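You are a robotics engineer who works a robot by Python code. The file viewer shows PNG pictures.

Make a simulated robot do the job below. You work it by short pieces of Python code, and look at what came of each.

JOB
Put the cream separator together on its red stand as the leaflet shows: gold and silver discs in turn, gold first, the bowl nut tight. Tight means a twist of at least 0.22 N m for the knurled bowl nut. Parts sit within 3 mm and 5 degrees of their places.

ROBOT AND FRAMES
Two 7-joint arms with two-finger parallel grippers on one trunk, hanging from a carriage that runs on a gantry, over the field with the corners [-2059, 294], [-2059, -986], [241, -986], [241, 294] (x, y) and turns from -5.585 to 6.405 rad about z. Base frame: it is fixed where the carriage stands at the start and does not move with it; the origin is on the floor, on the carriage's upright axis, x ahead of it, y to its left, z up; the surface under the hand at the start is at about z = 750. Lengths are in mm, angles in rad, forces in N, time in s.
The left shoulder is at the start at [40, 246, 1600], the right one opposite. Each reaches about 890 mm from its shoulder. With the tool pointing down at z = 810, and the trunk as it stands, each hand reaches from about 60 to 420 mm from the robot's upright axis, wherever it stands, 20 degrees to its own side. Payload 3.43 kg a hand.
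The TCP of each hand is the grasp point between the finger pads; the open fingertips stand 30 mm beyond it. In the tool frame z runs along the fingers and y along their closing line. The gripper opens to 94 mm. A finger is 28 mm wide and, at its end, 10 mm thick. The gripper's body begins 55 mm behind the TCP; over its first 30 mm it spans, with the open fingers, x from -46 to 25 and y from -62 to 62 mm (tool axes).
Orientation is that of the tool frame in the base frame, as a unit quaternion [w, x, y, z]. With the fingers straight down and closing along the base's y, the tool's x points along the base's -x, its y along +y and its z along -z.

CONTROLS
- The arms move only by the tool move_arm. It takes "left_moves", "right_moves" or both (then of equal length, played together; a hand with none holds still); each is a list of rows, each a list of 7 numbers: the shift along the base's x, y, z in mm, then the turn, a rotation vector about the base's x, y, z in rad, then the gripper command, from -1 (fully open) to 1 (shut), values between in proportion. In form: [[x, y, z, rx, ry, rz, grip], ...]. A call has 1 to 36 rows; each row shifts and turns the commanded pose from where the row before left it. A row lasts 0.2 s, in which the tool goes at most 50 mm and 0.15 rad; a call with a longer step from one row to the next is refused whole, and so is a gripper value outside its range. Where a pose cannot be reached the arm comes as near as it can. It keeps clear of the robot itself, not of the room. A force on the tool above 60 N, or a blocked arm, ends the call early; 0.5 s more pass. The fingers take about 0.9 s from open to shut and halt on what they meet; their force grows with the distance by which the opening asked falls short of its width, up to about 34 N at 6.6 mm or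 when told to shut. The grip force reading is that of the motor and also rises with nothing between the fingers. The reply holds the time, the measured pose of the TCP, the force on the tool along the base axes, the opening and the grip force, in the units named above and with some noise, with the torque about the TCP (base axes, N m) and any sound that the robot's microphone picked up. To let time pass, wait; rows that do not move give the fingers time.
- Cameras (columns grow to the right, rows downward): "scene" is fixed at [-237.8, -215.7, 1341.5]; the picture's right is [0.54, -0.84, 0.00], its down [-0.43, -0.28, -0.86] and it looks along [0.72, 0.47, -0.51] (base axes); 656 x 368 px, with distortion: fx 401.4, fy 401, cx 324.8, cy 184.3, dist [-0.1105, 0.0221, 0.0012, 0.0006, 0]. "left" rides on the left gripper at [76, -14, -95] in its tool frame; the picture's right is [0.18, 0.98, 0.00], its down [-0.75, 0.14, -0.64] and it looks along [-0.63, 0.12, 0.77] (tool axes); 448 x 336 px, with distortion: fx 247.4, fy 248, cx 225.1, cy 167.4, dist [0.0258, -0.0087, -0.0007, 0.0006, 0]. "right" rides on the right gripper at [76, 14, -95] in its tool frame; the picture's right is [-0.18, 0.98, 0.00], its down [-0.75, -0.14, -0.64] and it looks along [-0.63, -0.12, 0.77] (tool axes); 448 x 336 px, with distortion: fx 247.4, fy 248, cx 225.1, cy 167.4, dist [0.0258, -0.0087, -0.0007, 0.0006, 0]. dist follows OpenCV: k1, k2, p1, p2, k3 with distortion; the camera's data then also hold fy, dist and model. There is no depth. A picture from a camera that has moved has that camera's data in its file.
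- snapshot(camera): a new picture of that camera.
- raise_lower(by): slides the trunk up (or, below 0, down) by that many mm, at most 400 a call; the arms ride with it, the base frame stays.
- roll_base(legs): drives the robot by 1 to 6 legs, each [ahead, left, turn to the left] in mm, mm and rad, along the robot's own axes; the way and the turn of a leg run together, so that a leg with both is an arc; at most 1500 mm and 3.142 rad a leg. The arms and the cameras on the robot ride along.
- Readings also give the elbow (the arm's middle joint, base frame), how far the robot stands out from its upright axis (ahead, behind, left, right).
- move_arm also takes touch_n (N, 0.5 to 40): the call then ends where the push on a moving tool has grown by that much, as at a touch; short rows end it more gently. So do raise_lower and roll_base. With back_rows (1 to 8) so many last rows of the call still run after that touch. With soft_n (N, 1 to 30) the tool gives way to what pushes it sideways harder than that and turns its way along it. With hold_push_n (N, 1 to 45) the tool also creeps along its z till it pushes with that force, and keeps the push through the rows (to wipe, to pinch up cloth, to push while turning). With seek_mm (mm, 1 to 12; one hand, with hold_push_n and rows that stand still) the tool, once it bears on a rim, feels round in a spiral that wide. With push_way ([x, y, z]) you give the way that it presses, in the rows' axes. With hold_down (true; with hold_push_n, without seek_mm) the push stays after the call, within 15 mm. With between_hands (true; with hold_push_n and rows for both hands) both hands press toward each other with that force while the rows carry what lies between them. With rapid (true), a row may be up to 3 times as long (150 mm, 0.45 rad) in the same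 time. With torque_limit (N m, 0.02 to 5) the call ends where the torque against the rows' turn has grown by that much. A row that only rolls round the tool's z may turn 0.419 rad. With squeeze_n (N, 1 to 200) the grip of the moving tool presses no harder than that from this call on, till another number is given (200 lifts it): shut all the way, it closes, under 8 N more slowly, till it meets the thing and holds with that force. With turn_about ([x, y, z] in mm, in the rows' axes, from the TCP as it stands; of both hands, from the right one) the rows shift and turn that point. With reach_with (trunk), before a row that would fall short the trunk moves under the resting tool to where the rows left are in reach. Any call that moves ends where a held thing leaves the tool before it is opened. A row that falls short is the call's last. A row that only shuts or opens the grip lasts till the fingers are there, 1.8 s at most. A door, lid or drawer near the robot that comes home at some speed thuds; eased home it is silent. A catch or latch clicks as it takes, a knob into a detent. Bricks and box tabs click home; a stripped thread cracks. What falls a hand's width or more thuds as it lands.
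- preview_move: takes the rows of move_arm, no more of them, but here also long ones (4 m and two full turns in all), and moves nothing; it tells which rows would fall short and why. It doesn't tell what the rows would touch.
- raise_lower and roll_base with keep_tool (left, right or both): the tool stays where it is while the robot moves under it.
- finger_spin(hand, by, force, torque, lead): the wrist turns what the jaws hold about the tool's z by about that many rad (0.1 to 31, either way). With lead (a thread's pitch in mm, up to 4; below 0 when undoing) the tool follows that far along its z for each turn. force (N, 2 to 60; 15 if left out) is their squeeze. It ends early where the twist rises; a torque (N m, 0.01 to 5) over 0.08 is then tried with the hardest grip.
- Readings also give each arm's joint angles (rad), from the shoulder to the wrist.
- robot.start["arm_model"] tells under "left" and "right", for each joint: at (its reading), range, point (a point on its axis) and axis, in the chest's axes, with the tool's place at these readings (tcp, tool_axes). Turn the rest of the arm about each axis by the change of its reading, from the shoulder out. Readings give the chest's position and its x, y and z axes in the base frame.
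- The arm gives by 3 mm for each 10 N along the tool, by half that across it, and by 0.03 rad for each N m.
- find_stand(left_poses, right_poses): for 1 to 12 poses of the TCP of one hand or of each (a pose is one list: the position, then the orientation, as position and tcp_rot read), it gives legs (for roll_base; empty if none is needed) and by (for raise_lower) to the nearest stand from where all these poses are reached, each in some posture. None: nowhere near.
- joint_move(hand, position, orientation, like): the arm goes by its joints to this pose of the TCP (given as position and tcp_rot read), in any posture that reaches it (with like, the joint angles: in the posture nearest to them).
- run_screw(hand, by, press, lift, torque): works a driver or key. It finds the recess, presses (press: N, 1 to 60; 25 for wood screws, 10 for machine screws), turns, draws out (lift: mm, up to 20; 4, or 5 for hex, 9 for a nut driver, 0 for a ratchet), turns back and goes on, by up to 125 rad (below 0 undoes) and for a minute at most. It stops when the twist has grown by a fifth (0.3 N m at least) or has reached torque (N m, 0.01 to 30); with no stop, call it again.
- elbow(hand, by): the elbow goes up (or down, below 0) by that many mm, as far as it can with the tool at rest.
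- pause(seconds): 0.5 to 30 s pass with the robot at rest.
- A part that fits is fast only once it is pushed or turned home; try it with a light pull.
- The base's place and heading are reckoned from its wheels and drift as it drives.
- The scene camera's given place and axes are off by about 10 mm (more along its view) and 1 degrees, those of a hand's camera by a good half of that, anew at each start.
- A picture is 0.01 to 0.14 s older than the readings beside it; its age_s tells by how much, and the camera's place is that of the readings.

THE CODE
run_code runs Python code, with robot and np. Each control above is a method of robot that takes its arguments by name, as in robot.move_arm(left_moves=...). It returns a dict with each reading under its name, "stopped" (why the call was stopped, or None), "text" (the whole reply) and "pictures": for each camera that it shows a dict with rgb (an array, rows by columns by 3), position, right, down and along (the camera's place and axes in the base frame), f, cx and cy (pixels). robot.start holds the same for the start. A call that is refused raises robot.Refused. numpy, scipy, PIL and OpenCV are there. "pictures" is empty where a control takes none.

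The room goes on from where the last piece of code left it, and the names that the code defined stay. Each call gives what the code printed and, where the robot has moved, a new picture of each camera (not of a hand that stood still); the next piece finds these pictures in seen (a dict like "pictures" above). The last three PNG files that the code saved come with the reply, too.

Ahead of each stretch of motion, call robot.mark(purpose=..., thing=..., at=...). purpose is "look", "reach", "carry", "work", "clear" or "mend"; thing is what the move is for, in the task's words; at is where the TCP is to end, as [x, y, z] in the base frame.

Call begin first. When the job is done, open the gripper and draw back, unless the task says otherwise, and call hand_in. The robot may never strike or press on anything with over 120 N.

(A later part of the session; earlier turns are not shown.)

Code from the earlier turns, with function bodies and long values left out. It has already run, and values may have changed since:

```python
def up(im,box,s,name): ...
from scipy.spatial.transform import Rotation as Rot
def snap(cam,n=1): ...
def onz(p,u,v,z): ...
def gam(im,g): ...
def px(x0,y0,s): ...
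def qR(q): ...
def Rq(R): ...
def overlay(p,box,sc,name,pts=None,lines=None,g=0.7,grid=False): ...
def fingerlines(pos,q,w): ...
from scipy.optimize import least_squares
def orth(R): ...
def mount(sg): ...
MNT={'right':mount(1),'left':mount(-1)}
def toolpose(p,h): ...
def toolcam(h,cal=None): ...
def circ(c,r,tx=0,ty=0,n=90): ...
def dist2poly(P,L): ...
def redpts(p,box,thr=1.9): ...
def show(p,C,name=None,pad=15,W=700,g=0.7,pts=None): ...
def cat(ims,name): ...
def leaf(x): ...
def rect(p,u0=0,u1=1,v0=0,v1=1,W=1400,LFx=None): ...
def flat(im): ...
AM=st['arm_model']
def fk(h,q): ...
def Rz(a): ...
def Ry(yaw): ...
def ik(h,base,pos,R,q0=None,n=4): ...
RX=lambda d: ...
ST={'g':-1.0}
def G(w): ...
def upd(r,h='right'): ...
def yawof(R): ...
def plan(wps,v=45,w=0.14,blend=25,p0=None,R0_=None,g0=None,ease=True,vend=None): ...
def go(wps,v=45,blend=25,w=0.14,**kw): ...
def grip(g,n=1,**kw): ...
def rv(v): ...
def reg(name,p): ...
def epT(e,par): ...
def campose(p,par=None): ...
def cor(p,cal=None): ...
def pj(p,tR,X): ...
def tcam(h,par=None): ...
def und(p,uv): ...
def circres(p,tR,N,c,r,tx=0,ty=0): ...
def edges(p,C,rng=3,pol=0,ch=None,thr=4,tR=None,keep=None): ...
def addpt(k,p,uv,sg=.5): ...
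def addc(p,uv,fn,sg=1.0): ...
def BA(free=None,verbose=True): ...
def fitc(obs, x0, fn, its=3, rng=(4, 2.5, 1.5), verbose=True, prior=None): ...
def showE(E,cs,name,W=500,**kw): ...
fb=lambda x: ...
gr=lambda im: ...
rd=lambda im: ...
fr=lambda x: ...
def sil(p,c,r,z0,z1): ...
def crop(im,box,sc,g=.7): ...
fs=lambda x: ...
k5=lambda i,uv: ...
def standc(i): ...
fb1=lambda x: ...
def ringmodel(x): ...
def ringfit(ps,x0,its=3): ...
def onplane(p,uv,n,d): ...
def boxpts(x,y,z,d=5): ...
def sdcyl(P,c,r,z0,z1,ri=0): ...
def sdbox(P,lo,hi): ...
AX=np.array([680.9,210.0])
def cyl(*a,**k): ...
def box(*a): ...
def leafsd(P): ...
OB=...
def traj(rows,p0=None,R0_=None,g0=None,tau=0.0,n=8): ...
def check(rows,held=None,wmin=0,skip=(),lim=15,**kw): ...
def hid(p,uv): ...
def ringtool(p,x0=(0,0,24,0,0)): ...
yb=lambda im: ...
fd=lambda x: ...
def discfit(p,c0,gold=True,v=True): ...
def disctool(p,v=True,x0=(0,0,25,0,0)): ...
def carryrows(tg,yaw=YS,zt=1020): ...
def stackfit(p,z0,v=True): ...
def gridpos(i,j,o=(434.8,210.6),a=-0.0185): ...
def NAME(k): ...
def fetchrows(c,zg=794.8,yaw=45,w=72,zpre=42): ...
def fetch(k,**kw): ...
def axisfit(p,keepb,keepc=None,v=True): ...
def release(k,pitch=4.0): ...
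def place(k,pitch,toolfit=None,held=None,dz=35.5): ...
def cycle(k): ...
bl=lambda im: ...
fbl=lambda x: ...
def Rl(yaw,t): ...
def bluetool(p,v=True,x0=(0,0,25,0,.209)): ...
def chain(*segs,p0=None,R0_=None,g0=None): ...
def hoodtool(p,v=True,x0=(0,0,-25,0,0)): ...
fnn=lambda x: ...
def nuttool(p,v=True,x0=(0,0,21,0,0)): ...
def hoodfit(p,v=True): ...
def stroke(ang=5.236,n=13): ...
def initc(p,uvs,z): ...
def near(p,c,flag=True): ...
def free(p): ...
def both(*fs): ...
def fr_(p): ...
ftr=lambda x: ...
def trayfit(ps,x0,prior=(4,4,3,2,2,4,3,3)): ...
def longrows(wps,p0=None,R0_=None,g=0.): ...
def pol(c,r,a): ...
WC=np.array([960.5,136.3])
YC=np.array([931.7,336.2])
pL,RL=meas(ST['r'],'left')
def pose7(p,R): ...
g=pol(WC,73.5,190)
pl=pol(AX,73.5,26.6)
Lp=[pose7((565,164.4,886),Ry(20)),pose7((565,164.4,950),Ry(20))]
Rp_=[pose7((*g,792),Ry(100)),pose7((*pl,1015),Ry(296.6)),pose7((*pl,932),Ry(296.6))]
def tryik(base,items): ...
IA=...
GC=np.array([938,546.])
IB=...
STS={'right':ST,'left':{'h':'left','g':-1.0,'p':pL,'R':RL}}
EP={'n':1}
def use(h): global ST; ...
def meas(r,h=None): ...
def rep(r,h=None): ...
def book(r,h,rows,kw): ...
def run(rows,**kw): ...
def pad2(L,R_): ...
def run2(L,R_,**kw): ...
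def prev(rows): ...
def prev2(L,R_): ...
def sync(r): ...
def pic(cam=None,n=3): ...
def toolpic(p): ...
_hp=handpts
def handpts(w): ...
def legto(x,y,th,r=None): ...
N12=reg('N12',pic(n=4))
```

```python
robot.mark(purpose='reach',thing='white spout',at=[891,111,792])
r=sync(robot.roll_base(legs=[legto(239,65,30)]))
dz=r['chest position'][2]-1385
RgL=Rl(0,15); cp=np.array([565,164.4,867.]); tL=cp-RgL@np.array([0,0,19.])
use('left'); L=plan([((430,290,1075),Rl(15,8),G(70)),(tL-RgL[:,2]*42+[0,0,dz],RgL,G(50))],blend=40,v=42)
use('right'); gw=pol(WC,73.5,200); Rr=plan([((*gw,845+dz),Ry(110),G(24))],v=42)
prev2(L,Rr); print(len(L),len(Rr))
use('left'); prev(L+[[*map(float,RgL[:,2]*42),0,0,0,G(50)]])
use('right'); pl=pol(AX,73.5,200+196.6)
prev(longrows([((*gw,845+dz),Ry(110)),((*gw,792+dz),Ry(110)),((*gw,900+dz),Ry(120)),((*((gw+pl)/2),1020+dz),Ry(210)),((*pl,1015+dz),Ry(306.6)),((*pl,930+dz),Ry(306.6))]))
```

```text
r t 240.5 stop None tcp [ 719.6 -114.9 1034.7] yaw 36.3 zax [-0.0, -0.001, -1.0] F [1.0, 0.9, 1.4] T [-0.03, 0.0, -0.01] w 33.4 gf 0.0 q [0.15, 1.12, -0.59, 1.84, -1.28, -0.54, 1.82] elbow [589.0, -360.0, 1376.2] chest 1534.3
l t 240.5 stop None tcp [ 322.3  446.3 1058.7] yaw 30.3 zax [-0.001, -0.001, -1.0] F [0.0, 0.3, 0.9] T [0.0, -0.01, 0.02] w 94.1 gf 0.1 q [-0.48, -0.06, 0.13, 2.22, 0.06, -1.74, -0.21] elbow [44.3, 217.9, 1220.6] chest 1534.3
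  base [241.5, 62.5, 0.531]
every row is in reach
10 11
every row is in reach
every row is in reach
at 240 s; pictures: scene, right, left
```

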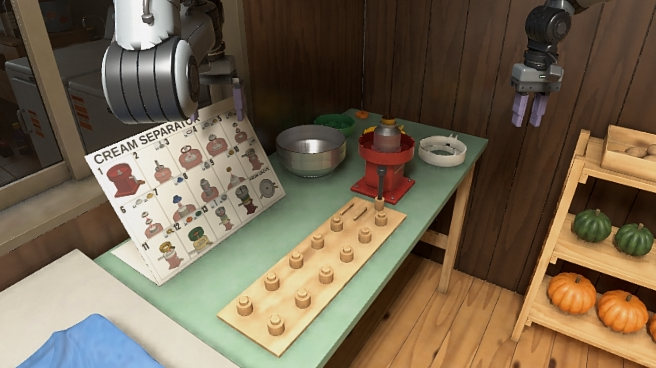

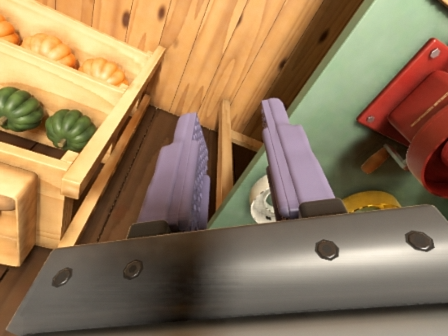

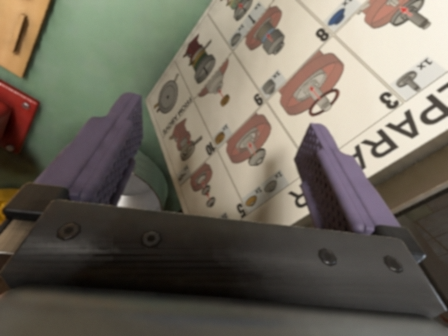

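```python
use('left'); cL=check(L+[[0,0,-dz/4,0,0,0,G(50)]]*4,lim=25)
use('right'); cR=check(Rr+[[0,0,-dz/4,0,0,0,G(24)]]*4,lim=25)
if min(cL,cR)>10:
    robot.mark(purpose='reach',thing='plug and white spout',at=[float(gw[0]),float(gw[1]),792.])
    r=run2(L,Rr)
    PL1=reg('PL1',pic('left')); W1=reg('W1',pic('right'))
    r=sync(robot.raise_lower(by=-float(dz)))
    PL2=reg('PL2',pic('left',5)); W2=reg('W2',pic('right',4))
    cat([crop(PL1['rgb'],(130,0,360,200),3.3),crop(PL2['rgb'],(130,0,360,200),3.3)],'a.png'); up(W2['rgb'],(0,0,448,250),3.2,'b.png')
```

```text
('finger', 'plug') (24.2, 14, [549.0, 164.0, 926.0])
l t 243.8 stop None tcp [ 549.   164.9 1074.9] yaw -0.1 zax [0.26, -0.001, -0.966] F [0.2, 0.1, -0.6] T [0.01, 0.0, 0.02] w 50.0 gf 0.1 q [0.06, 0.09, -0.94, 1.87, -0.14, -1.59, 0.56] elbow [180.7, 323.6, 1198.1] chest 1535.1
  err [-0.6  1.3 -0.7] [-0.0014, -0.0016, -0.0022]
r t 243.8 stop None tcp [891.9 110.6 995.1] yaw 110.1 zax [-0.001, 0.001, -1.0] F [-0.1, 0.9, 0.6] T [0.02, -0.02, 0.01] w 27.9 gf 0.0 q [1.02, 0.33, -1.19, 0.48, -1.17, -0.38, 0.16] elbow [685.1, -52.4, 1375.0] chest 1535.1
  err [ 1.1 -1.5  2. ] [0.0011, 0.003, 0.0038]
r t 246.1 stop None tcp [893.  110.7 847.1] yaw 110.2 zax [-0.003, 0.002, -1.0] F [0.0, 0.2, -0.6] T [0.02, 0.01, -0.02] w 23.7 gf 0.0 q [1.03, 0.33, -1.22, 0.48, -1.17, -0.35, 0.17] elbow [684.5, -49.9, 1227.8] chest 1384.0
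l t 246.1 stop None tcp [548.6 165.5 925.8] yaw -0.1 zax [0.26, -0.002, -0.966] F [0.6, -0.1, 0.2] T [0.0, 0.0, -0.04] w 50.0 gf 0.1 q [0.06, 0.09, -0.94, 1.87, -0.13, -1.59, 0.55] elbow [177.8, 322.3, 1046.4] chest 1384.0
  base [241.6, 62.5, 0.531]
at 246 s; pictures: scene, right, left, a.png, b.png
```

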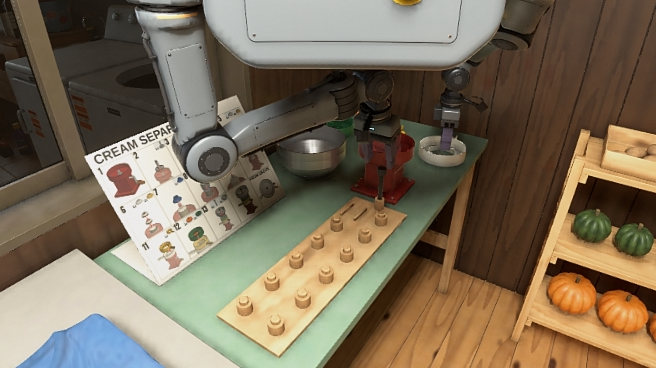

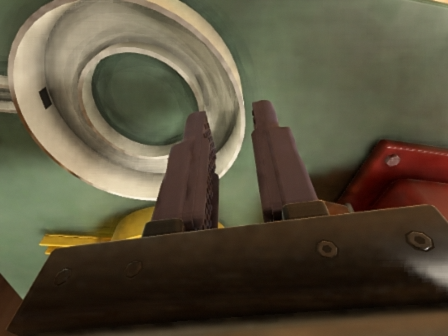

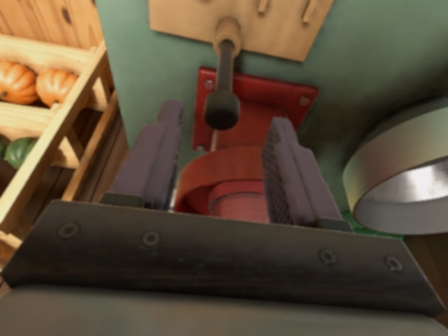

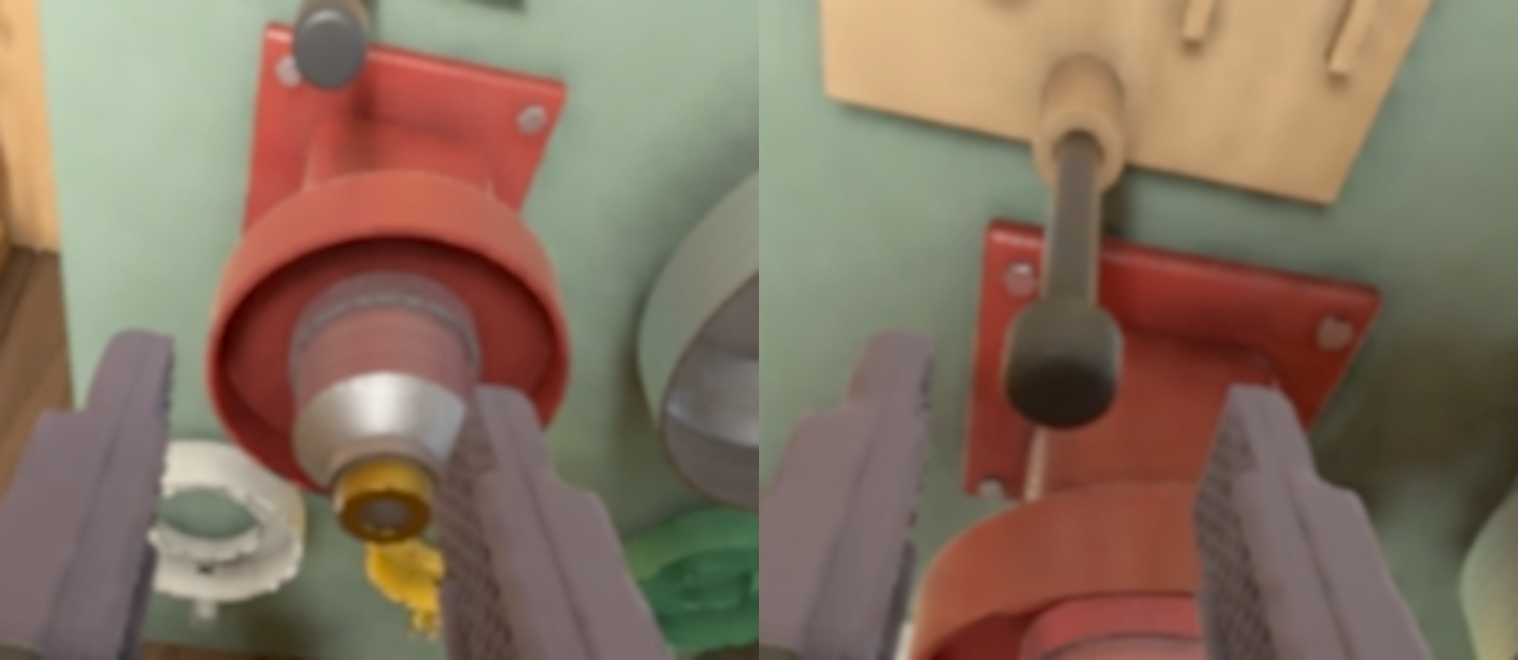

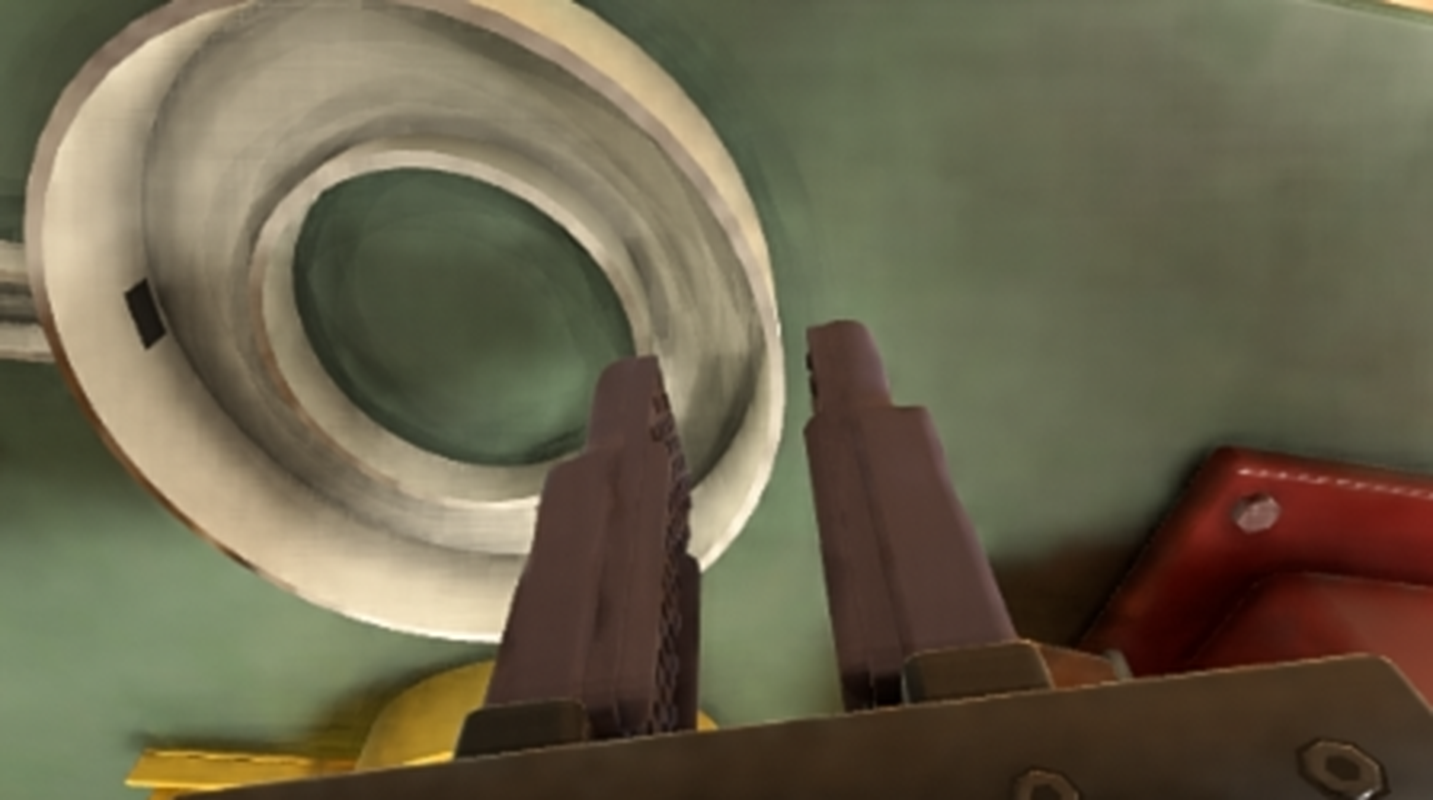

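```python
lum=lambda im:im.mean(2)
fpl=lambda x:[((x[0],x[1],x[2]),x[3]),((x[0],x[1],x[2]-x[4]),x[3])]
xp,E=fitc([(PL2,0,dict(keep=near(PL2,(565,164),False),pol=1,ch=lambda im:im[...,0])),(PL1,0,dict(keep=near(PL1,(565,164),False),pol=1,ch=lambda im:im[...,0])),(PL2,1,dict(keep=lambda i,uv:near(PL2,(565,164))(i,uv) and abs(uv[0]-224)>9,pol=1,ch=lambda im:im[...,0]))],[565,164.4,876,10.8,18],fpl,rng=(4,2.5,1.5),prior=[4,4,2,1,3])
c=xp[:2]
cat([show(p,[circ(*c_) for c_ in fpl(xp)]+[circ([*c,787],12),circ([*c,756],12)]+sil(p,c,5.5,787,858),W=600,pad=10,pts=np.vstack([e[2] for e in E if e[0] is p])) for p in(PL2,PL1)],'a.png')
print('screws',onz(cor(PL2),*px(130,0,3.3)(1019-759,279),762.4),onz(cor(PL2),*px(130,0,3.3)(1335-759,332),762.4),onz(cor(W2),*px(0,0,3.2)(1257,513),762.4))
ft2=lambda x:[((x[0],x[1],x[2]),x[3]),((x[0],x[1],x[2]),x[4]),((x[0],x[1],x[8]),x[3]),((x[0],x[1],x[5]),x[6]),((x[0],x[1],x[8]),x[7])]
nf=lambda i,uv:not(140<uv[0]<222 and uv[1]>105)
obs=[]
for p in(W2,W1):
    k_=nf if p is W2 else (lambda i,uv:uv[1]<95 or uv[0]<140)
    obs+=[(p,0,dict(keep=both(k_,near(p,WC,False)))),(p,1,dict(keep=k_)),(p,2,dict(keep=both(k_,near(p,WC)))),(p,3,dict(keep=both(k_,near(p,WC)))),(p,4,dict(keep=both(k_,near(p,WC,False))))]
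xw2,E=fitc(obs,[961,136,788,75,72,767,42.2,42.2,751],ft2,rng=(3.5,2,1.5),prior=[5,5,3,1,1,3,1,1,2]); showE(E,ft2(xw2),'b.png',W=800,pad=5)
```

```text
[569.628, 164.527, 873.555, 11.415, 19.389] n [38, 38, 9] mad 0.09
screws [627.3 153.6 762.4] [626.3 266.7 762.4] [735.1 153.3 762.4]
[957.151, 133.896, 791.31, 71.786, 71.017, 768.623, 42.074, 46.609, 747.835] n [22, 49, 17, 23, 21, 20, 35, 12, 30, 37] mad 0.49
at 246 s; pictures: a.png, b.png
```

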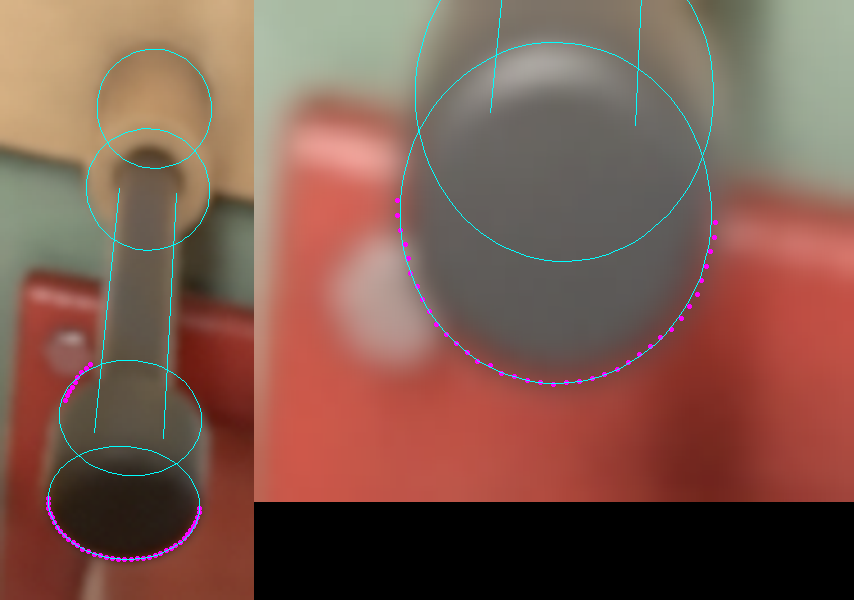

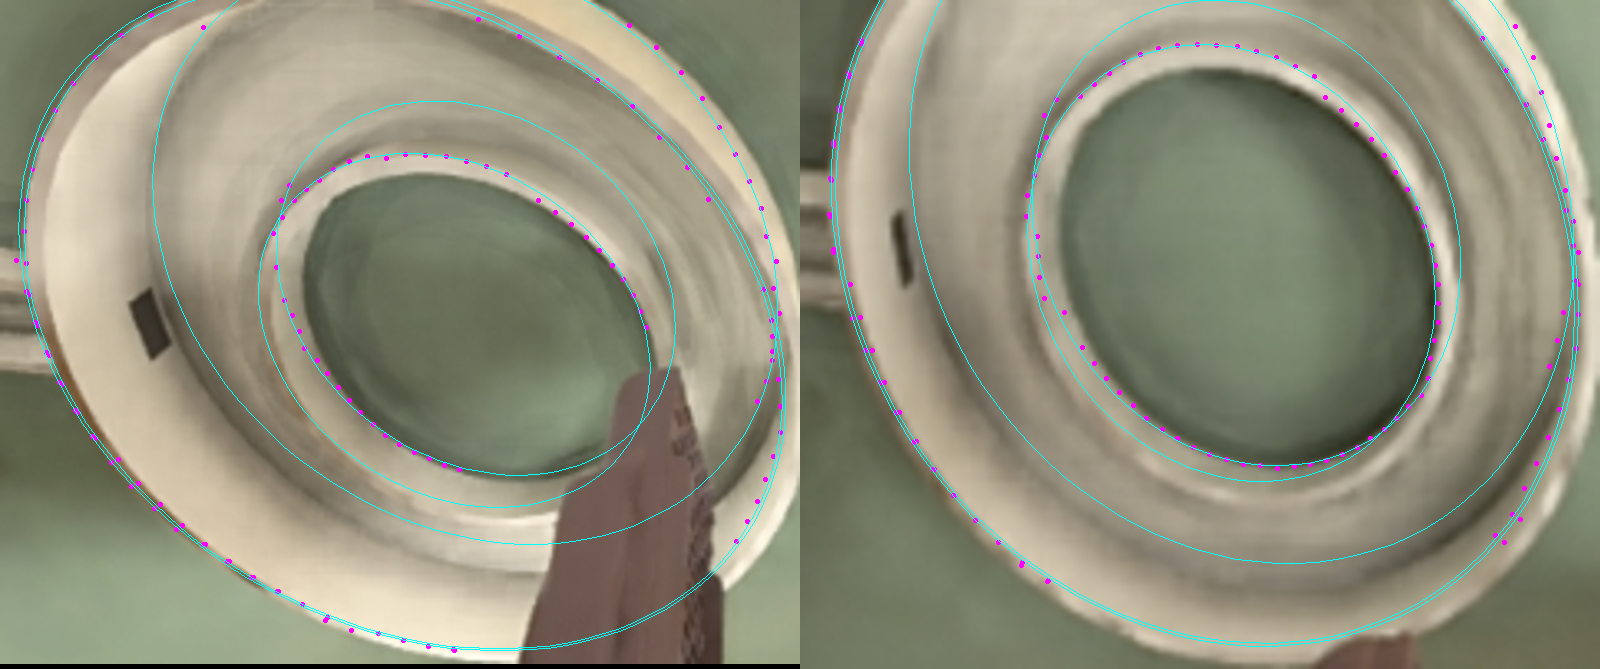

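```python
p32=px(0,0,3.2)
for z in(785,788,791): print(z,initc(W2,[p32(*a) for a in((27,225),(60,100),(130,25),(45,335),(130,475),(250,572),(380,625),(500,641),(700,572),(760,495))],z))
for z in(764,767,770): print(z,initc(W2,[p32(*a) for a in((320,190),(360,173),(410,167),(520,200),(600,275),(633,340))],z))
print(initc(W2,[p32(*a) for a in((293,265),(330,365),(420,440),(520,466),(575,450))],750))
print(initc(W2,[p32(*a) for a in((575,3),(660,72),(720,160),(765,265))],750))
c0,r0=initc(W2,[p32(*a) for a in((27,225),(60,100),(130,25),(45,335),(130,475),(250,572),(380,625),(500,641),(700,572),(760,495))],788)
obs=[]
for p in(W2,W1):
    k_=nf if p is W2 else (lambda i,uv:uv[1]<95 or uv[0]<140)
    obs+=[(p,0,dict(keep=both(k_,near(p,WC,False)),ch=gr,pol=-1,thr=1)),(p,2,dict(keep=both(k_,near(p,WC)),ch=gr,pol=-1,thr=1)),(p,3,dict(keep=both(k_,near(p,WC)),ch=gr,pol=1,thr=1)),(p,4,dict(keep=both(k_,near(p,WC,False)),ch=gr,pol=1,thr=1))]
xw2,E=fitc(obs,[*c0,788,r0,r0-3,767,42.2,42.2,750],ft2,rng=(6,3,1.5),prior=[5,5,3,1,.1,3,1,1,2]); showE(E,ft2(xw2),'b.png',W=800,pad=5)
```

```text
785 (array([956.3, 139.8]), np.float64(77.18011126092685))
788 (array([955.4, 137.8]), np.float64(75.66814798795089))
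791 (array([954.5, 135.8]), np.float64(74.15618471498013))
764 (array([957.4, 141.1]), np.float64(44.23721195870073))
767 (array([956.6, 139.3]), np.float64(43.47510960564444))
770 (array([955.8, 137.6]), np.float64(42.71300725257518))
(array([953.1, 135.2]), np.float64(44.34892651500207))
(array([965.3, 146.3]), np.float64(87.12767890318129))
[955.21, 137.01, 788.574, 75.558, 72.668, 767.129, 41.511, 41.965, 752.308] n [25, 14, 24, 22, 20, 10, 30, 38] mad 0.18
at 246 s; pictures: b.png
```

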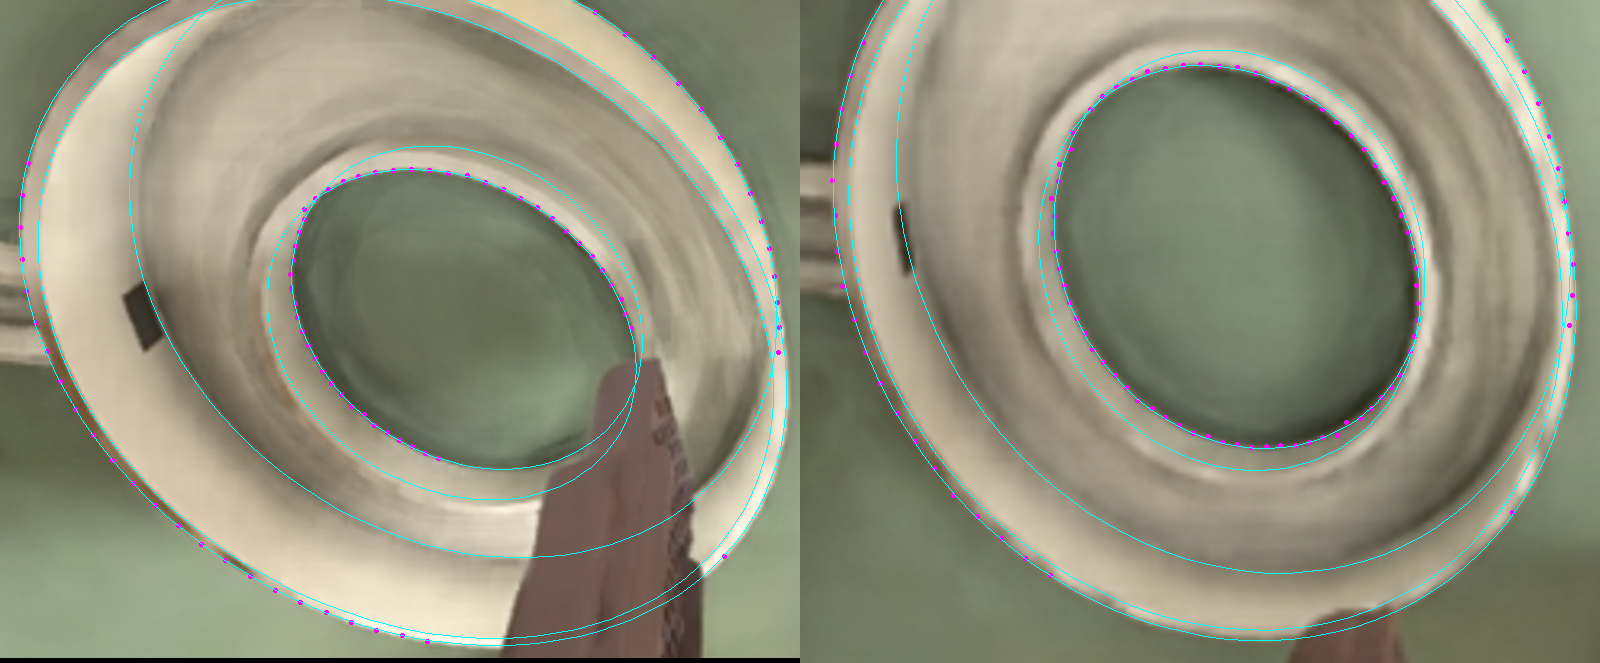

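```python
WC=xw2[:2].copy(); OB['white']=cyl(WC,75.5,750,788.5,ri=72.2); OB['whitefloor']=cyl(WC,75,750,756); OB['whitein']=cyl(WC,45.5,750,767.5,ri=41.5)
OB['plug']=cyl((569.6,164.5),11.5,750,874)
def oncyl(p,uv,c,r,far=True):
    t,R=campose(p); D=und(p,[uv])[0]@R.T; o=t[:2]-c; a=D[:2]@D[:2]; b=o@D[:2]; disc=b*b-a*(o@o-r*r); return t+D*(-b+(1 if far else -1)*np.sqrt(disc))/a
az=lambda P,c:float(np.degrees(np.arctan2(P[1]-c[1],P[0]-c[0])))
Pp=[oncyl(W2,p32(*a),WC,72.2) for a in((125,292),(147,279),(165,332),(147,350))]; print([(round(az(P,WC),1),round(P[2],1)) for P in Pp])
tL=np.array([569.4,164.5,864.5])-RgL@np.array([0,0,19.]); gw=pol(WC,73.1,200)
use('left'); L=plan([(tL-RgL[:,2]*18,RgL,G(44)),(tL,RgL)],v=14,blend=10); check(L,lim=12)
use('right'); Rr=plan([((*gw,822),Ry(110),G(24)),((*gw,792.5),Ry(110))],v=16,blend=10); check(Rr,lim=12)
if prev2(L,Rr):
    robot.mark(purpose='reach',thing='plug and white spout',at=[float(gw[0]),float(gw[1]),792.5])
    L,Rr=pad2(L,Rr); r=run2(L,Rr)
    if abs(STS['right']['p'][2]-792.5)<3 and np.linalg.norm(STS['left']['p']-tL)<3:
        r=run2([[0,0,0,0,0,0,1.0]],[[0,0,0,0,0,0,1.0]],squeeze_n=200)
    PL3=reg('PL3',pic('left',5)); W3=reg('W3',pic('right',4))
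    cat([crop(PL3['rgb'],(150,0,320,230),3.3),crop(W3['rgb'],(0,0,330,250),3.1)],'a.png')
```

```text
[(-2.4, np.float64(766.0)), (-1.9, np.float64(757.3)), (8.4, np.float64(758.0)), (8.7, np.float64(766.3))]
    ('finger', 'plug') (10.4, 5, [560.0, 165.0, 896.0])
    ('finger', 'whitein') (5.5, 6, [887.0, 112.0, 798.0])
    ('finger', 'whitefloor') (6.5, 5, [887.0, 112.0, 792.0])
    ('finger', 'white') (8.7, 4, [888.0, 112.0, 819.0])
every row is in reach
l t 247.5 stop None tcp [564.3 163.8 882.7] yaw -0.0 zax [0.259, -0.0, -0.966] F [0.4, 0.2, -0.8] T [-0.03, -0.02, -0.03] w 43.9 gf 0.2 q [0.09, 0.08, -0.96, 1.72, -0.12, -1.47, 0.56] elbow [190.8, 324.4, 1051.6] chest 1384.4
  err [-0.5 -1.9 -0.4] [-0.0001, -0.0005, -0.0016]
r t 247.5 stop None tcp [886.4 111.7 792.1] yaw 109.9 zax [0.003, -0.001, -1.0] F [0.3, 0.2, 0.6] T [0.01, 0.0, -0.03] w 23.7 gf 0.0 q [0.95, 0.16, -0.71, 0.11, -0.86, -0.66, -0.4] elbow [662.9, -11.9, 1207.3] chest 1384.4
  err [-0.3 -0.9 -1. ] [-0.0014, -0.0053, -0.003]
l t 248.7 stop None tcp [564.1 163.5 882.9] yaw 0.0 zax [0.26, -0.0, -0.966] F [0.1, -0.5, -0.2] T [0.03, 0.03, -0.01] w 22.1 gf 34.0 q [0.1, 0.08, -0.96, 1.72, -0.11, -1.47, 0.56] elbow [190.8, 324.4, 1051.6] chest 1384.4
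  err [-0.5 -0.6  0.5] [-0.0008, -0.0017, 0.003]
r t 248.7 stop None tcp [886.5 112.  791.7] yaw 109.9 zax [0.004, -0.001, -1.0] F [-1.0, -0.4, -0.2] T [0.02, 0.0, -0.01] w 5.5 gf 33.9 q [0.94, 0.16, -0.69, 0.11, -0.85, -0.67, -0.42] elbow [662.9, -11.9, 1207.3] chest 1384.4
  err [ 0.1  0.7 -1. ] [-0.0007, -0.0026, -0.0]
at 249 s; pictures: scene, right, left, a.png
```

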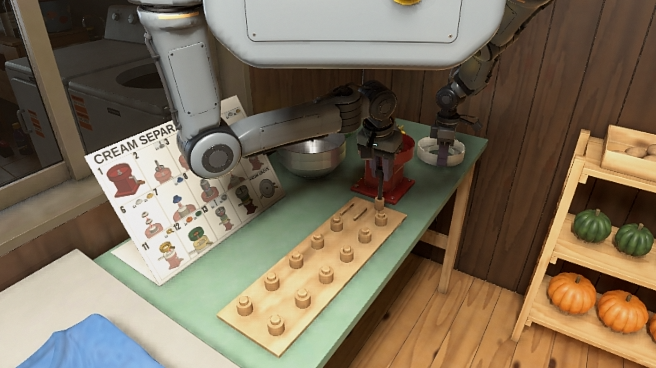

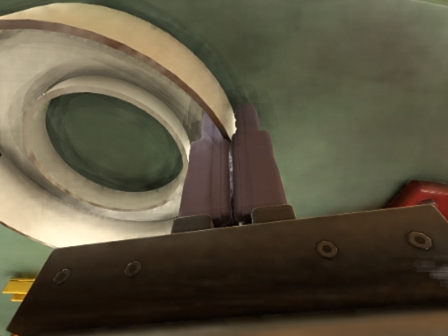

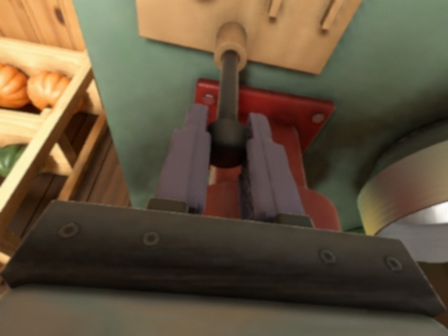

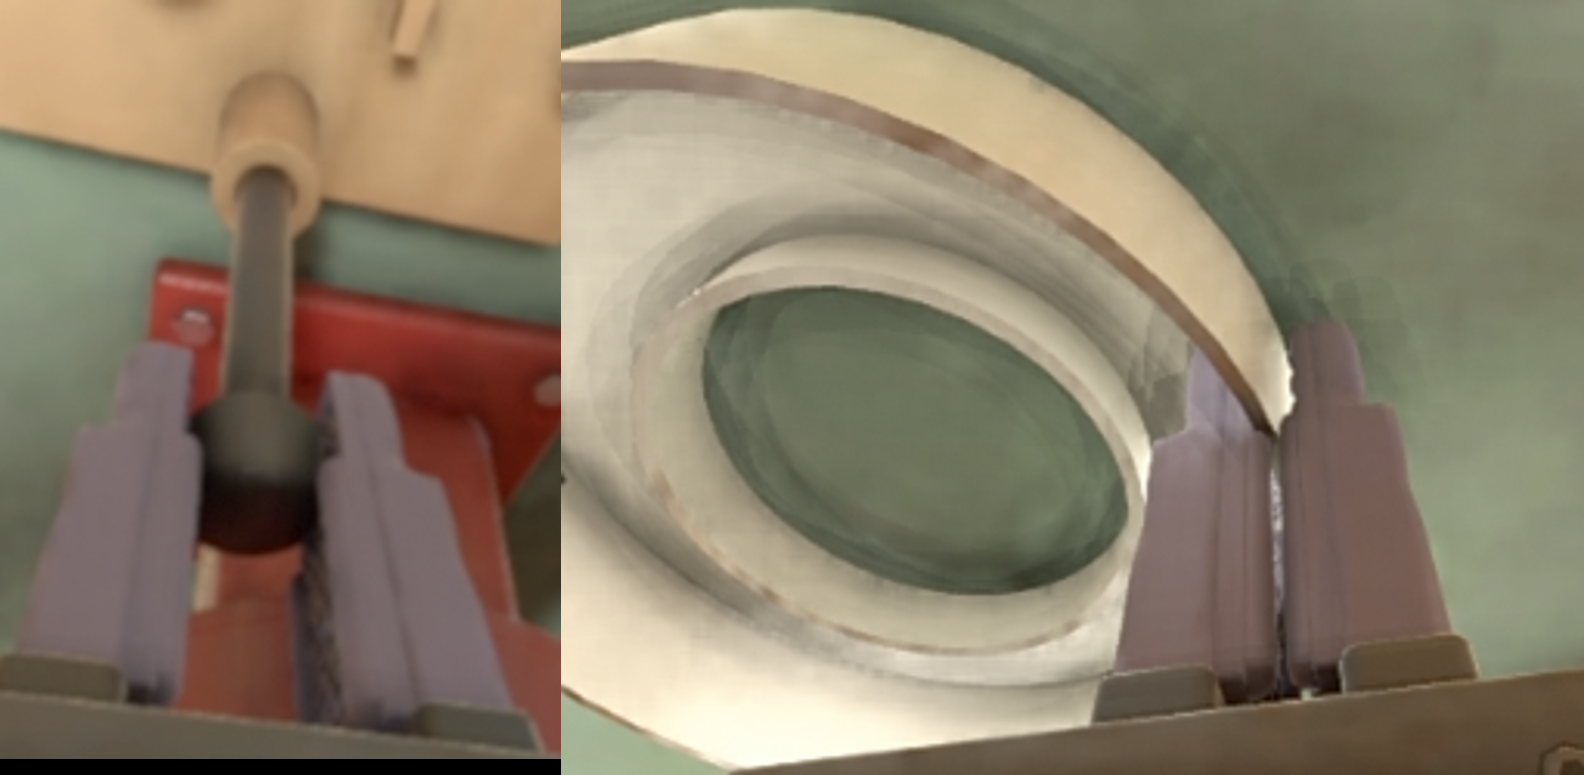

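```python
def traytool(p,x0,v=True,H=(21.4,36.2),ch=None,sgn=-1):
    T=toolpic(p); tR=campose(T)
    def fn(x):
        nn=rv([x[3],x[4],0])[:,2]; return [(x[:3],75.4,x[3],x[4]),(x[:3],72.4,x[3],x[4]),(x[:3]+H[1]*nn,75.4,x[3],x[4]),(x[:3]+H[0]*nn,41.7,x[3],x[4]),(x[:3]+H[1]*nn,41.9,x[3],x[4])]
    ok=lambda i,uv:(uv[0]<168 or uv[1]<100) and uv[1]<238-uv[0]*.11 if sgn<0 else (uv[0]>300 or uv[1]<92) and uv[1]<238-uv[0]*.11
    obs=[(T,0,dict(keep=ok)),(T,1,dict(keep=both(ok,near(T,x0)))),(T,2,dict(keep=both(ok,near(T,x0)))),(T,3,dict(keep=both(ok,near(T,x0)))),(T,4,dict(keep=both(ok,near(T,x0,False))))]
    x,E=fitc(obs,x0,fn,rng=(3,2,1.5),verbose=v,prior=[4,2,4,.05,.05]); return x,E,fn
use('right'); x0=np.r_[(np.array([*WC,788.5])-ST['p'])@ST['R'],0,0]; print(x0)
xtw,E,fn=traytool(W3,x0); showE(E,fn(xtw),'a.png',W=900,pad=5)
print('spout az in tool frame rel',3.2-yawof(ST['R']))
SPW=3.2-yawof(ST['R'])
use('left'); RL=ST['R']; plugT=np.array([(np.array([569.5,164.3,z])-ST['p'])@RL for z in np.linspace(756,874,13)])
keyT=np.vstack([plugT[[0,4]],[[0,0,30],[0,0,-70],[76,-14,-95],[0,0,-150]]]); keyR=np.array([8,8,30,70,35,55])
bases=[(241.6,62.5,1384,t) for t in(30,45,60,75,85)]+[(241,180,1384,85),(241,294,1384,85),(241,294,1335,85)]
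envk=['table','leaflet','counter','wall','board']
def parkscore(q):
    t,R,P=fk('left',q); pts=np.vstack([keyT@R.T+t,P[3],(P[3]+P[5])/2,P[5]]); rad=np.r_[keyR,75,55,55]; c=1e9
    for b in bases:
        Q=pts@Rz(np.radians(b[3])).T+b[:3]; c=min(c,min((OB[k](Q)-rad).min() for k in envk))
    return c,t,R
qL=np.array(ST['r']['left_joint angles']); from scipy.optimize import minimize
rg=np.array(AM['left']['range'])
def cost(q):
    c,t,R=parkscore(q); return np.sum(((q-qL)*[1,1,1,1,.5,.5,.3])**2)+.002*max(0,55-c)**2+.3*(R[2,2]+1)
best=[]
for q0 in([-.6,.3,.2,2.2,0,-1.3,.5],[-.8,.5,-.3,2.3,0,-1.2,.5],[-.3,.6,-.9,2.2,-.3,-1.4,.5],[0,.9,-.9,2,-.6,-1.2,.5]):
    so=minimize(cost,q0,bounds=list(zip(rg[:,0]+.2,rg[:,1]-.2)),method='SLSQP',options=dict(maxiter=40)); c,t,R=parkscore(so.x); best.append((so.fun,so.x)); print(round(so.fun,2),np.round(so.x,2).tolist(),'clear',round(c),t,np.round(R[:,2],2).tolist(),fk('left',so.x)[2][3])
```

```text
[ -0.2 -73.2   3.4   0.    0. ]
[1.076, -75.43, 4.306, -0.007, -0.08] n [3, 4, 9, 20, 26] mad 0.33
spout az in tool frame rel -106.71155923909852
0.3 [-0.14, 0.1, -1.23, 2.02, -0.21, -1.28, 0.82] clear 54 [ 120.7 -193.6 -411. ] [0.05, -0.58, -0.82] [   1.9  250.6 -338.1]
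7.48 [0.1, 2.3, -2.18, 1.67, -1.11, -0.19, 0.31] clear 49 [-409.9  667.4   36.9] [-0.99, 0.02, 0.11] [  2.5 516.1 203.9]
0.41 [-0.08, 0.1, -1.29, 2.18, 0.17, -1.81, 0.69] clear 54 [ 130.8 -114.  -383.5] [-0.02, -0.26, -0.96] [  20.7  250.2 -339.7]
7.65 [0.74, 2.1, -1.87, 2.31, -0.48, 1.05, 1.34] clear 49 [  78.9  315.  -270. ] [0.03, -0.97, -0.24] [-64.4 554.2  99.9]
at 249 s; pictures: a.png
```

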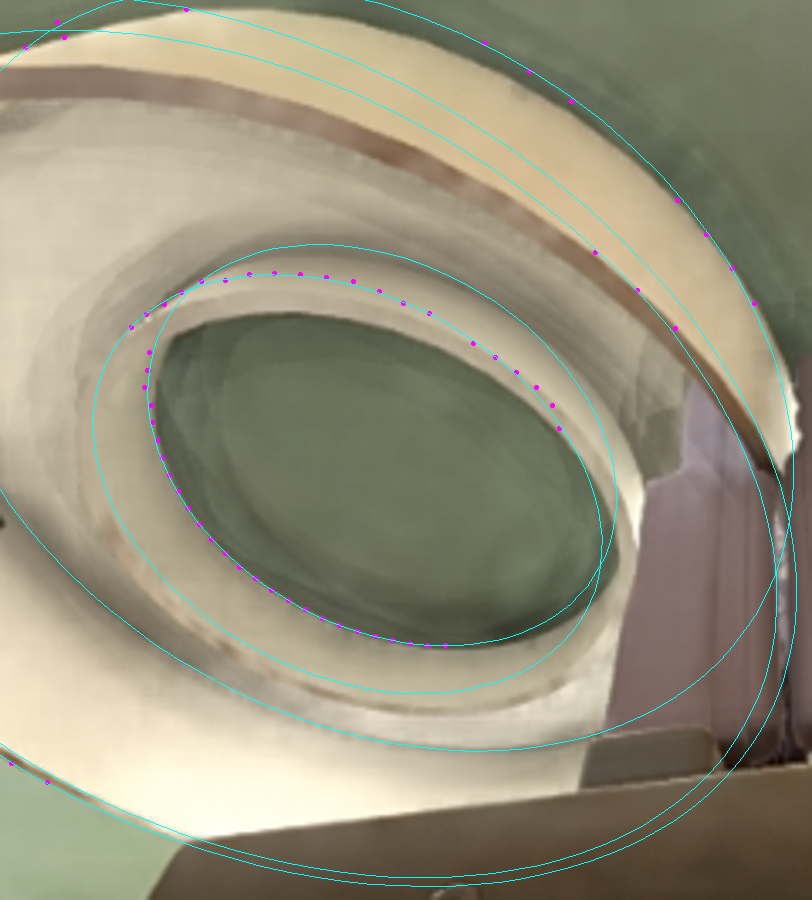

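```python
def trayfn(x,H=(21.4,36.2)):
    nn=rv([x[3],x[4],0])[:,2]; return [(x[:3],75.4,x[3],x[4]),(x[:3],72.4,x[3],x[4]),(x[:3]+H[1]*nn,75.4,x[3],x[4]),(x[:3]+H[0]*nn,41.7,x[3],x[4]),(x[:3]+H[1]*nn,41.9,x[3],x[4])]
def ptsfit(p,groups,x0,fn):
    tR=campose(p); N={i:und(p,uv) for i,uv in groups.items()}
    so=least_squares(lambda x:np.concatenate([circres(p,tR,N[i],np.array(fn(x)[i][0]),*fn(x)[i][1:]) for i in N]),x0,loss='soft_l1'); print(np.round(so.x,3).tolist(),'rms %.2f'%np.std(so.fun)); return so.x
p31=px(0,0,3.1); f_=lambda L:[p31(a-561,b) for a,b in L]
grp={0:f_([(565,62),(660,60),(760,77),(860,108),(960,152),(1060,212),(1160,295),(1240,380),(565,690),(650,735),(725,770)]),1:f_([(565,92),(660,90),(760,103),(860,130),(960,172),(1060,228),(1160,310)]),
 2:f_([(600,40),(700,15),(780,8),(900,25),(1020,68),(1130,145),(1220,250)]),3:f_([(720,310),(780,290),(850,287),(950,308),(1040,365),(1100,440)]),4:f_([(703,370),(740,460),(830,545),(950,590),(1040,590),(1100,560)])}
x0=ptsfit(toolpic(W3),grp,[0,-73,3.4,0,0],trayfn)
xtw,E,fn=traytool(W3,x0); showE(E,fn(xtw),'a.png',W=800,pad=5)
def torso(P): return sdbox(P,(-160,-200,-165),(135,200,400))
def parkscore(q):
    t,R,P=fk('left',q); pts=np.vstack([keyT@R.T+t,P[3],(P[3]+P[5])/2,P[5]]); rad=np.r_[keyR,75,55,55]; c=min((torso(pts)-rad).min()+25,(pts[:,1]-rad).min()+130)
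    for b in bases:
        Q=pts@Rz(np.radians(b[3])).T+b[:3]; c=min(c,min((OB[k](Q)-rad).min() for k in envk))
    return c,t,R
rs=np.random.RandomState(1); cand=[]
for i in range(9000):
    q=np.array([rs.uniform(-1,.6),rs.uniform(0,1.3),rs.uniform(-1.6,1.2),rs.uniform(1.2,2.35),rs.uniform(-1.1,1.1),rs.uniform(-1.85,0),.5]); c,t,R=parkscore(q)
    if c>30: cand.append((cost(q),c,q,t,R))
cand.sort(key=lambda x:x[0]); print(len(cand))
for k_,c,q,t,R in cand[:8]: print(round(k_,2),round(c),np.round(q,2).tolist(),t,np.round(R[:,2],2).tolist())
```

```text
[-4.133, -74.02, 2.275, -0.022, -0.008] rms 1.14
[-4.141, -73.41, 1.951, -0.006, -0.003] n [13, 10, 17, 20, 34] mad 0.12
90
1.35 48 [-0.78, 0.35, -1.33, 2.05, -0.81, -1.74, 0.5] [-267.2   -2.  -407.8] [-0.54, 0.03, -0.84]
1.52 44 [-0.69, 0.42, -1.49, 1.84, -0.7, -1.04, 0.5] [-383.2  -35.2 -401.5] [-0.8, -0.28, -0.54]
1.54 57 [-0.73, 0.56, -1.43, 1.63, -0.67, -0.7, 0.5] [-455.1   57.  -450.5] [-0.87, -0.27, -0.4]
1.56 46 [-0.7, 0.51, -1.52, 1.73, -0.5, -0.88, 0.5] [-420.3   10.8 -445.3] [-0.8, -0.28, -0.54]
1.6 82 [-0.96, 0.33, -1.44, 1.52, -0.18, -1.58, 0.5] [-488.    80.7 -412.6] [-0.76, 0.39, -0.52]
1.71 36 [-0.53, 0.19, -1.1, 2.19, 0.89, -1.83, 0.5] [  13.9  -31.1 -446.7] [-0.47, -0.3, -0.83]
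1.73 70 [-0.68, 0.75, -1.29, 1.91, -0.95, -0.63, 0.5] [-367.7  102.7 -429.5] [-0.88, -0.31, -0.37]
1.74 72 [-0.78, 0.22, -1.57, 1.23, -0.9, -1.16, 0.5] [-544.4   75.9 -424.7] [-0.86, 0.28, -0.43]
at 249 s; pictures: a.png
```

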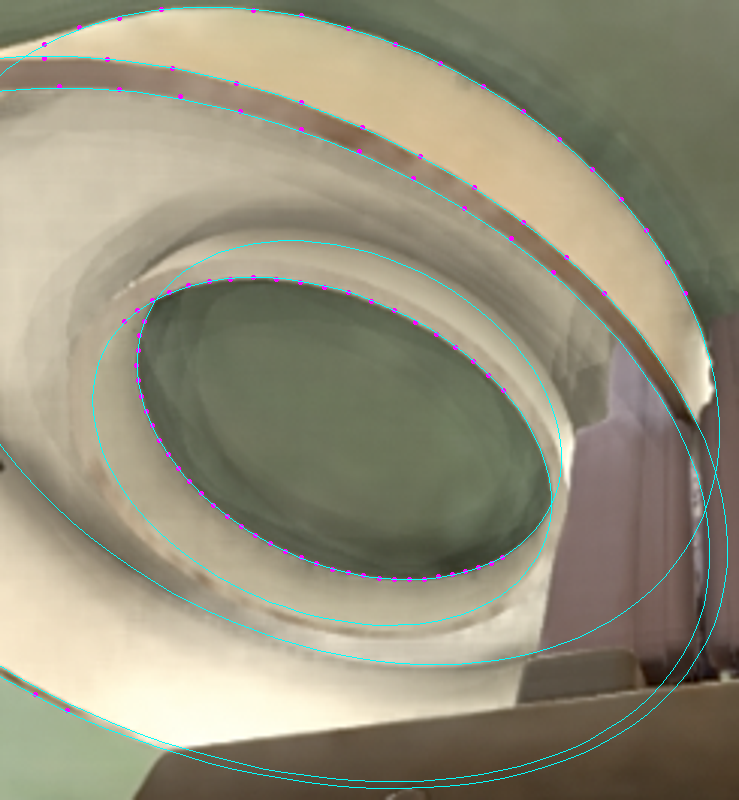

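```python
SPW=6.25-109.9
RL=STS['left']['R']; b=ST['r']['robot x, y, heading']; Rb=Rz(b[2])
for rel,yaw,t in(((310,230,-380),0,15),((320,240,-375),0,25)):
    P_=Rb@np.array(rel,float)+[b[0],b[1],1384]; Rp=Rl(30+yaw,t); e,m,q,el=ik('left',np.array([b[0],b[1],1384,30.4]),P_,Rp,q0=qL)
    bases=[(241.6,62.5,1384,t_) for t_ in(30,40,50,60,70,80,90,102)]+[(241,180,1384,102),(241,294,1384,102),(241,294,1340,102)]
    print(P_,round(e,1),round(m,2),np.round(q,2).tolist(),parkscore(q)[0])
qR_=[.2,1.1,-.8,1.5,-.8,-.4,0]
def tryik(base,items,q0=None):
    print(base)
    for h,n,p,R in items:
        e,m,q,el=ik(h,np.array(base,float),p,R,n=5,q0=q0); print('  ',h[0],n,'err %.1f margin %.2f'%(e,m),np.round(q,2).tolist(),el.round(0))
IB=[('right','yellow',(*pol(YC,73.5,-50),792),Ry(220)),('right','yplace',(*pol(AX,73.5,-73),970),Ry(197)),('right','yplacehi',(*pol(AX,73.5,-73),1015),Ry(197)),('right','green',(*pol(GC,73.5,-70),792),Ry(200)),('right','gplacehi',(*pol(AX,73.5,-70),1035),Ry(200)),('right','tank',(662,448,795),Ry(180)),('right','tankhi',(681,210,1085),Ry(180))]
tryik([241,294,1384,102],IB,qR_)
Rg=Rl(10,30); tryik([241,294,1345,102],[('right','float',np.array([1122,532,757])-Rg@[0,0,26],Rg)],qR_)
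```

```text
[ 392.4  417.8 1004. ] 0.0 0.07 [-0.3, 0.51, -0.46, 2.44, 0.77, -1.76, -0.1] 10.096932078567988
[ 396.   431.5 1009. ] 0.0 0.04 [-0.39, 0.48, -0.44, 2.48, 0.89, -1.54, -0.25] -3.5535681671254338
[241, 294, 1384, 102]
   r yellow err 0.0 margin 0.63 [-0.53, 1.23, -1.67, 0.82, 0.65, 0.31, -0.22] [ 791.  375. 1261.]
   r yplace err 0.0 margin 0.22 [-0.76, 1.4, -1.96, 2.03, 1.25, -0.29, -0.64] [ 809.  386. 1330.]
   r yplacehi err 0.0 margin 0.11 [-0.82, 1.44, -2.02, 2.11, 1.36, -0.22, -0.7] [ 811.  394. 1346.]
   r green err 0.0 margin 0.96 [-0.19, 1.42, -1.36, 1.03, -0.01, 0.39, -0.18] [ 799.  444. 1303.]
   r gplacehi err 0.0 margin 0.06 [-0.84, 1.47, -2.06, 2.13, 1.4, -0.18, -0.77] [ 812.  399. 1354.]
   r tank err 0.0 margin 0.57 [-0.14, 1.47, -1.34, 1.95, -0.1, -0.47, 0.23] [ 801.  452. 1320.]
   r tankhi err 0.0 margin 0.08 [-0.64, 1.73, -2.28, 2.44, 1.33, -0.07, -0.54] [ 804.  457. 1421.]
[241, 294, 1345, 102]
   r float err 0.0 margin 0.45 [-0.4, 0.95, 0.39, 0.49, -0.49, -0.27, 1.67] [ 759.  397. 1161.]
at 249 s; pictures: none, as the robot has not moved
```

```python
ps=pic('scene'); pr=pic('right'); pl=pic('left')
cat([crop(ps['rgb'],(0,0,656,368),1.8)],'a.png')
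cat([crop(pl['rgb'],(0,0,448,336),1.6),crop(pr['rgb'],(0,0,448,336),1.6)],'b.png')
print(STS['left']['r']['text'][-2500:])
```

```text
time: 248.7
left_position: [564.2, 163.1, 882.1]
left_tcp_rot: [0.132, -0.001, 0.991, 0.0]
left_force: [0.1, -0.5, -0.2]
left_mean force: [0.01, -0.03, -0.09]
left_wrist_torque: [0.03, 0.03, -0.01]
left_gripper_width: 22.1
left_grasp_force: 34.0
left_joint angles: [0.096, 0.079, -0.96, 1.717, -0.113, -1.47, 0.562]
left_elbow: [190.8, 324.4, 1051.6]
right_position: [887.9, 111.6, 790.9]
right_tcp_rot: [-0.001, 0.818, -0.575, 0.003]
right_force: [-1.0, -0.4, -0.2]
right_mean force: [-0.03, 0.02, 0.04]
right_wrist_torque: [0.02, 0.0, -0.01]
right_gripper_width: 5.5
right_grasp_force: 33.9
right_joint angles: [0.944, 0.161, -0.693, 0.112, -0.85, -0.674, -0.422]
right_elbow: [662.9, -11.9, 1207.3]
left joints allow a turn about the tool's z of: [6.109, -2.793]
right joints allow a turn about the tool's z of: [3.491, -2.618]
trunk travel left (down, up): [-538.0, 243.0]
robot x, y, heading: [241.6, 62.5, 0.531]
stands out: [638.0, 94.0, 321.0, 394.0]
chest position: [237.1, 64.7, 1384.4]
chest axes: [[0.8635, 0.5044, 0.0], [-0.5044, 0.8635, 0.0], [0.0, 0.0, 1.0]]
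stops so far: 1, the hardest at 72 N
at 249 s; pictures: a.png, b.png
```

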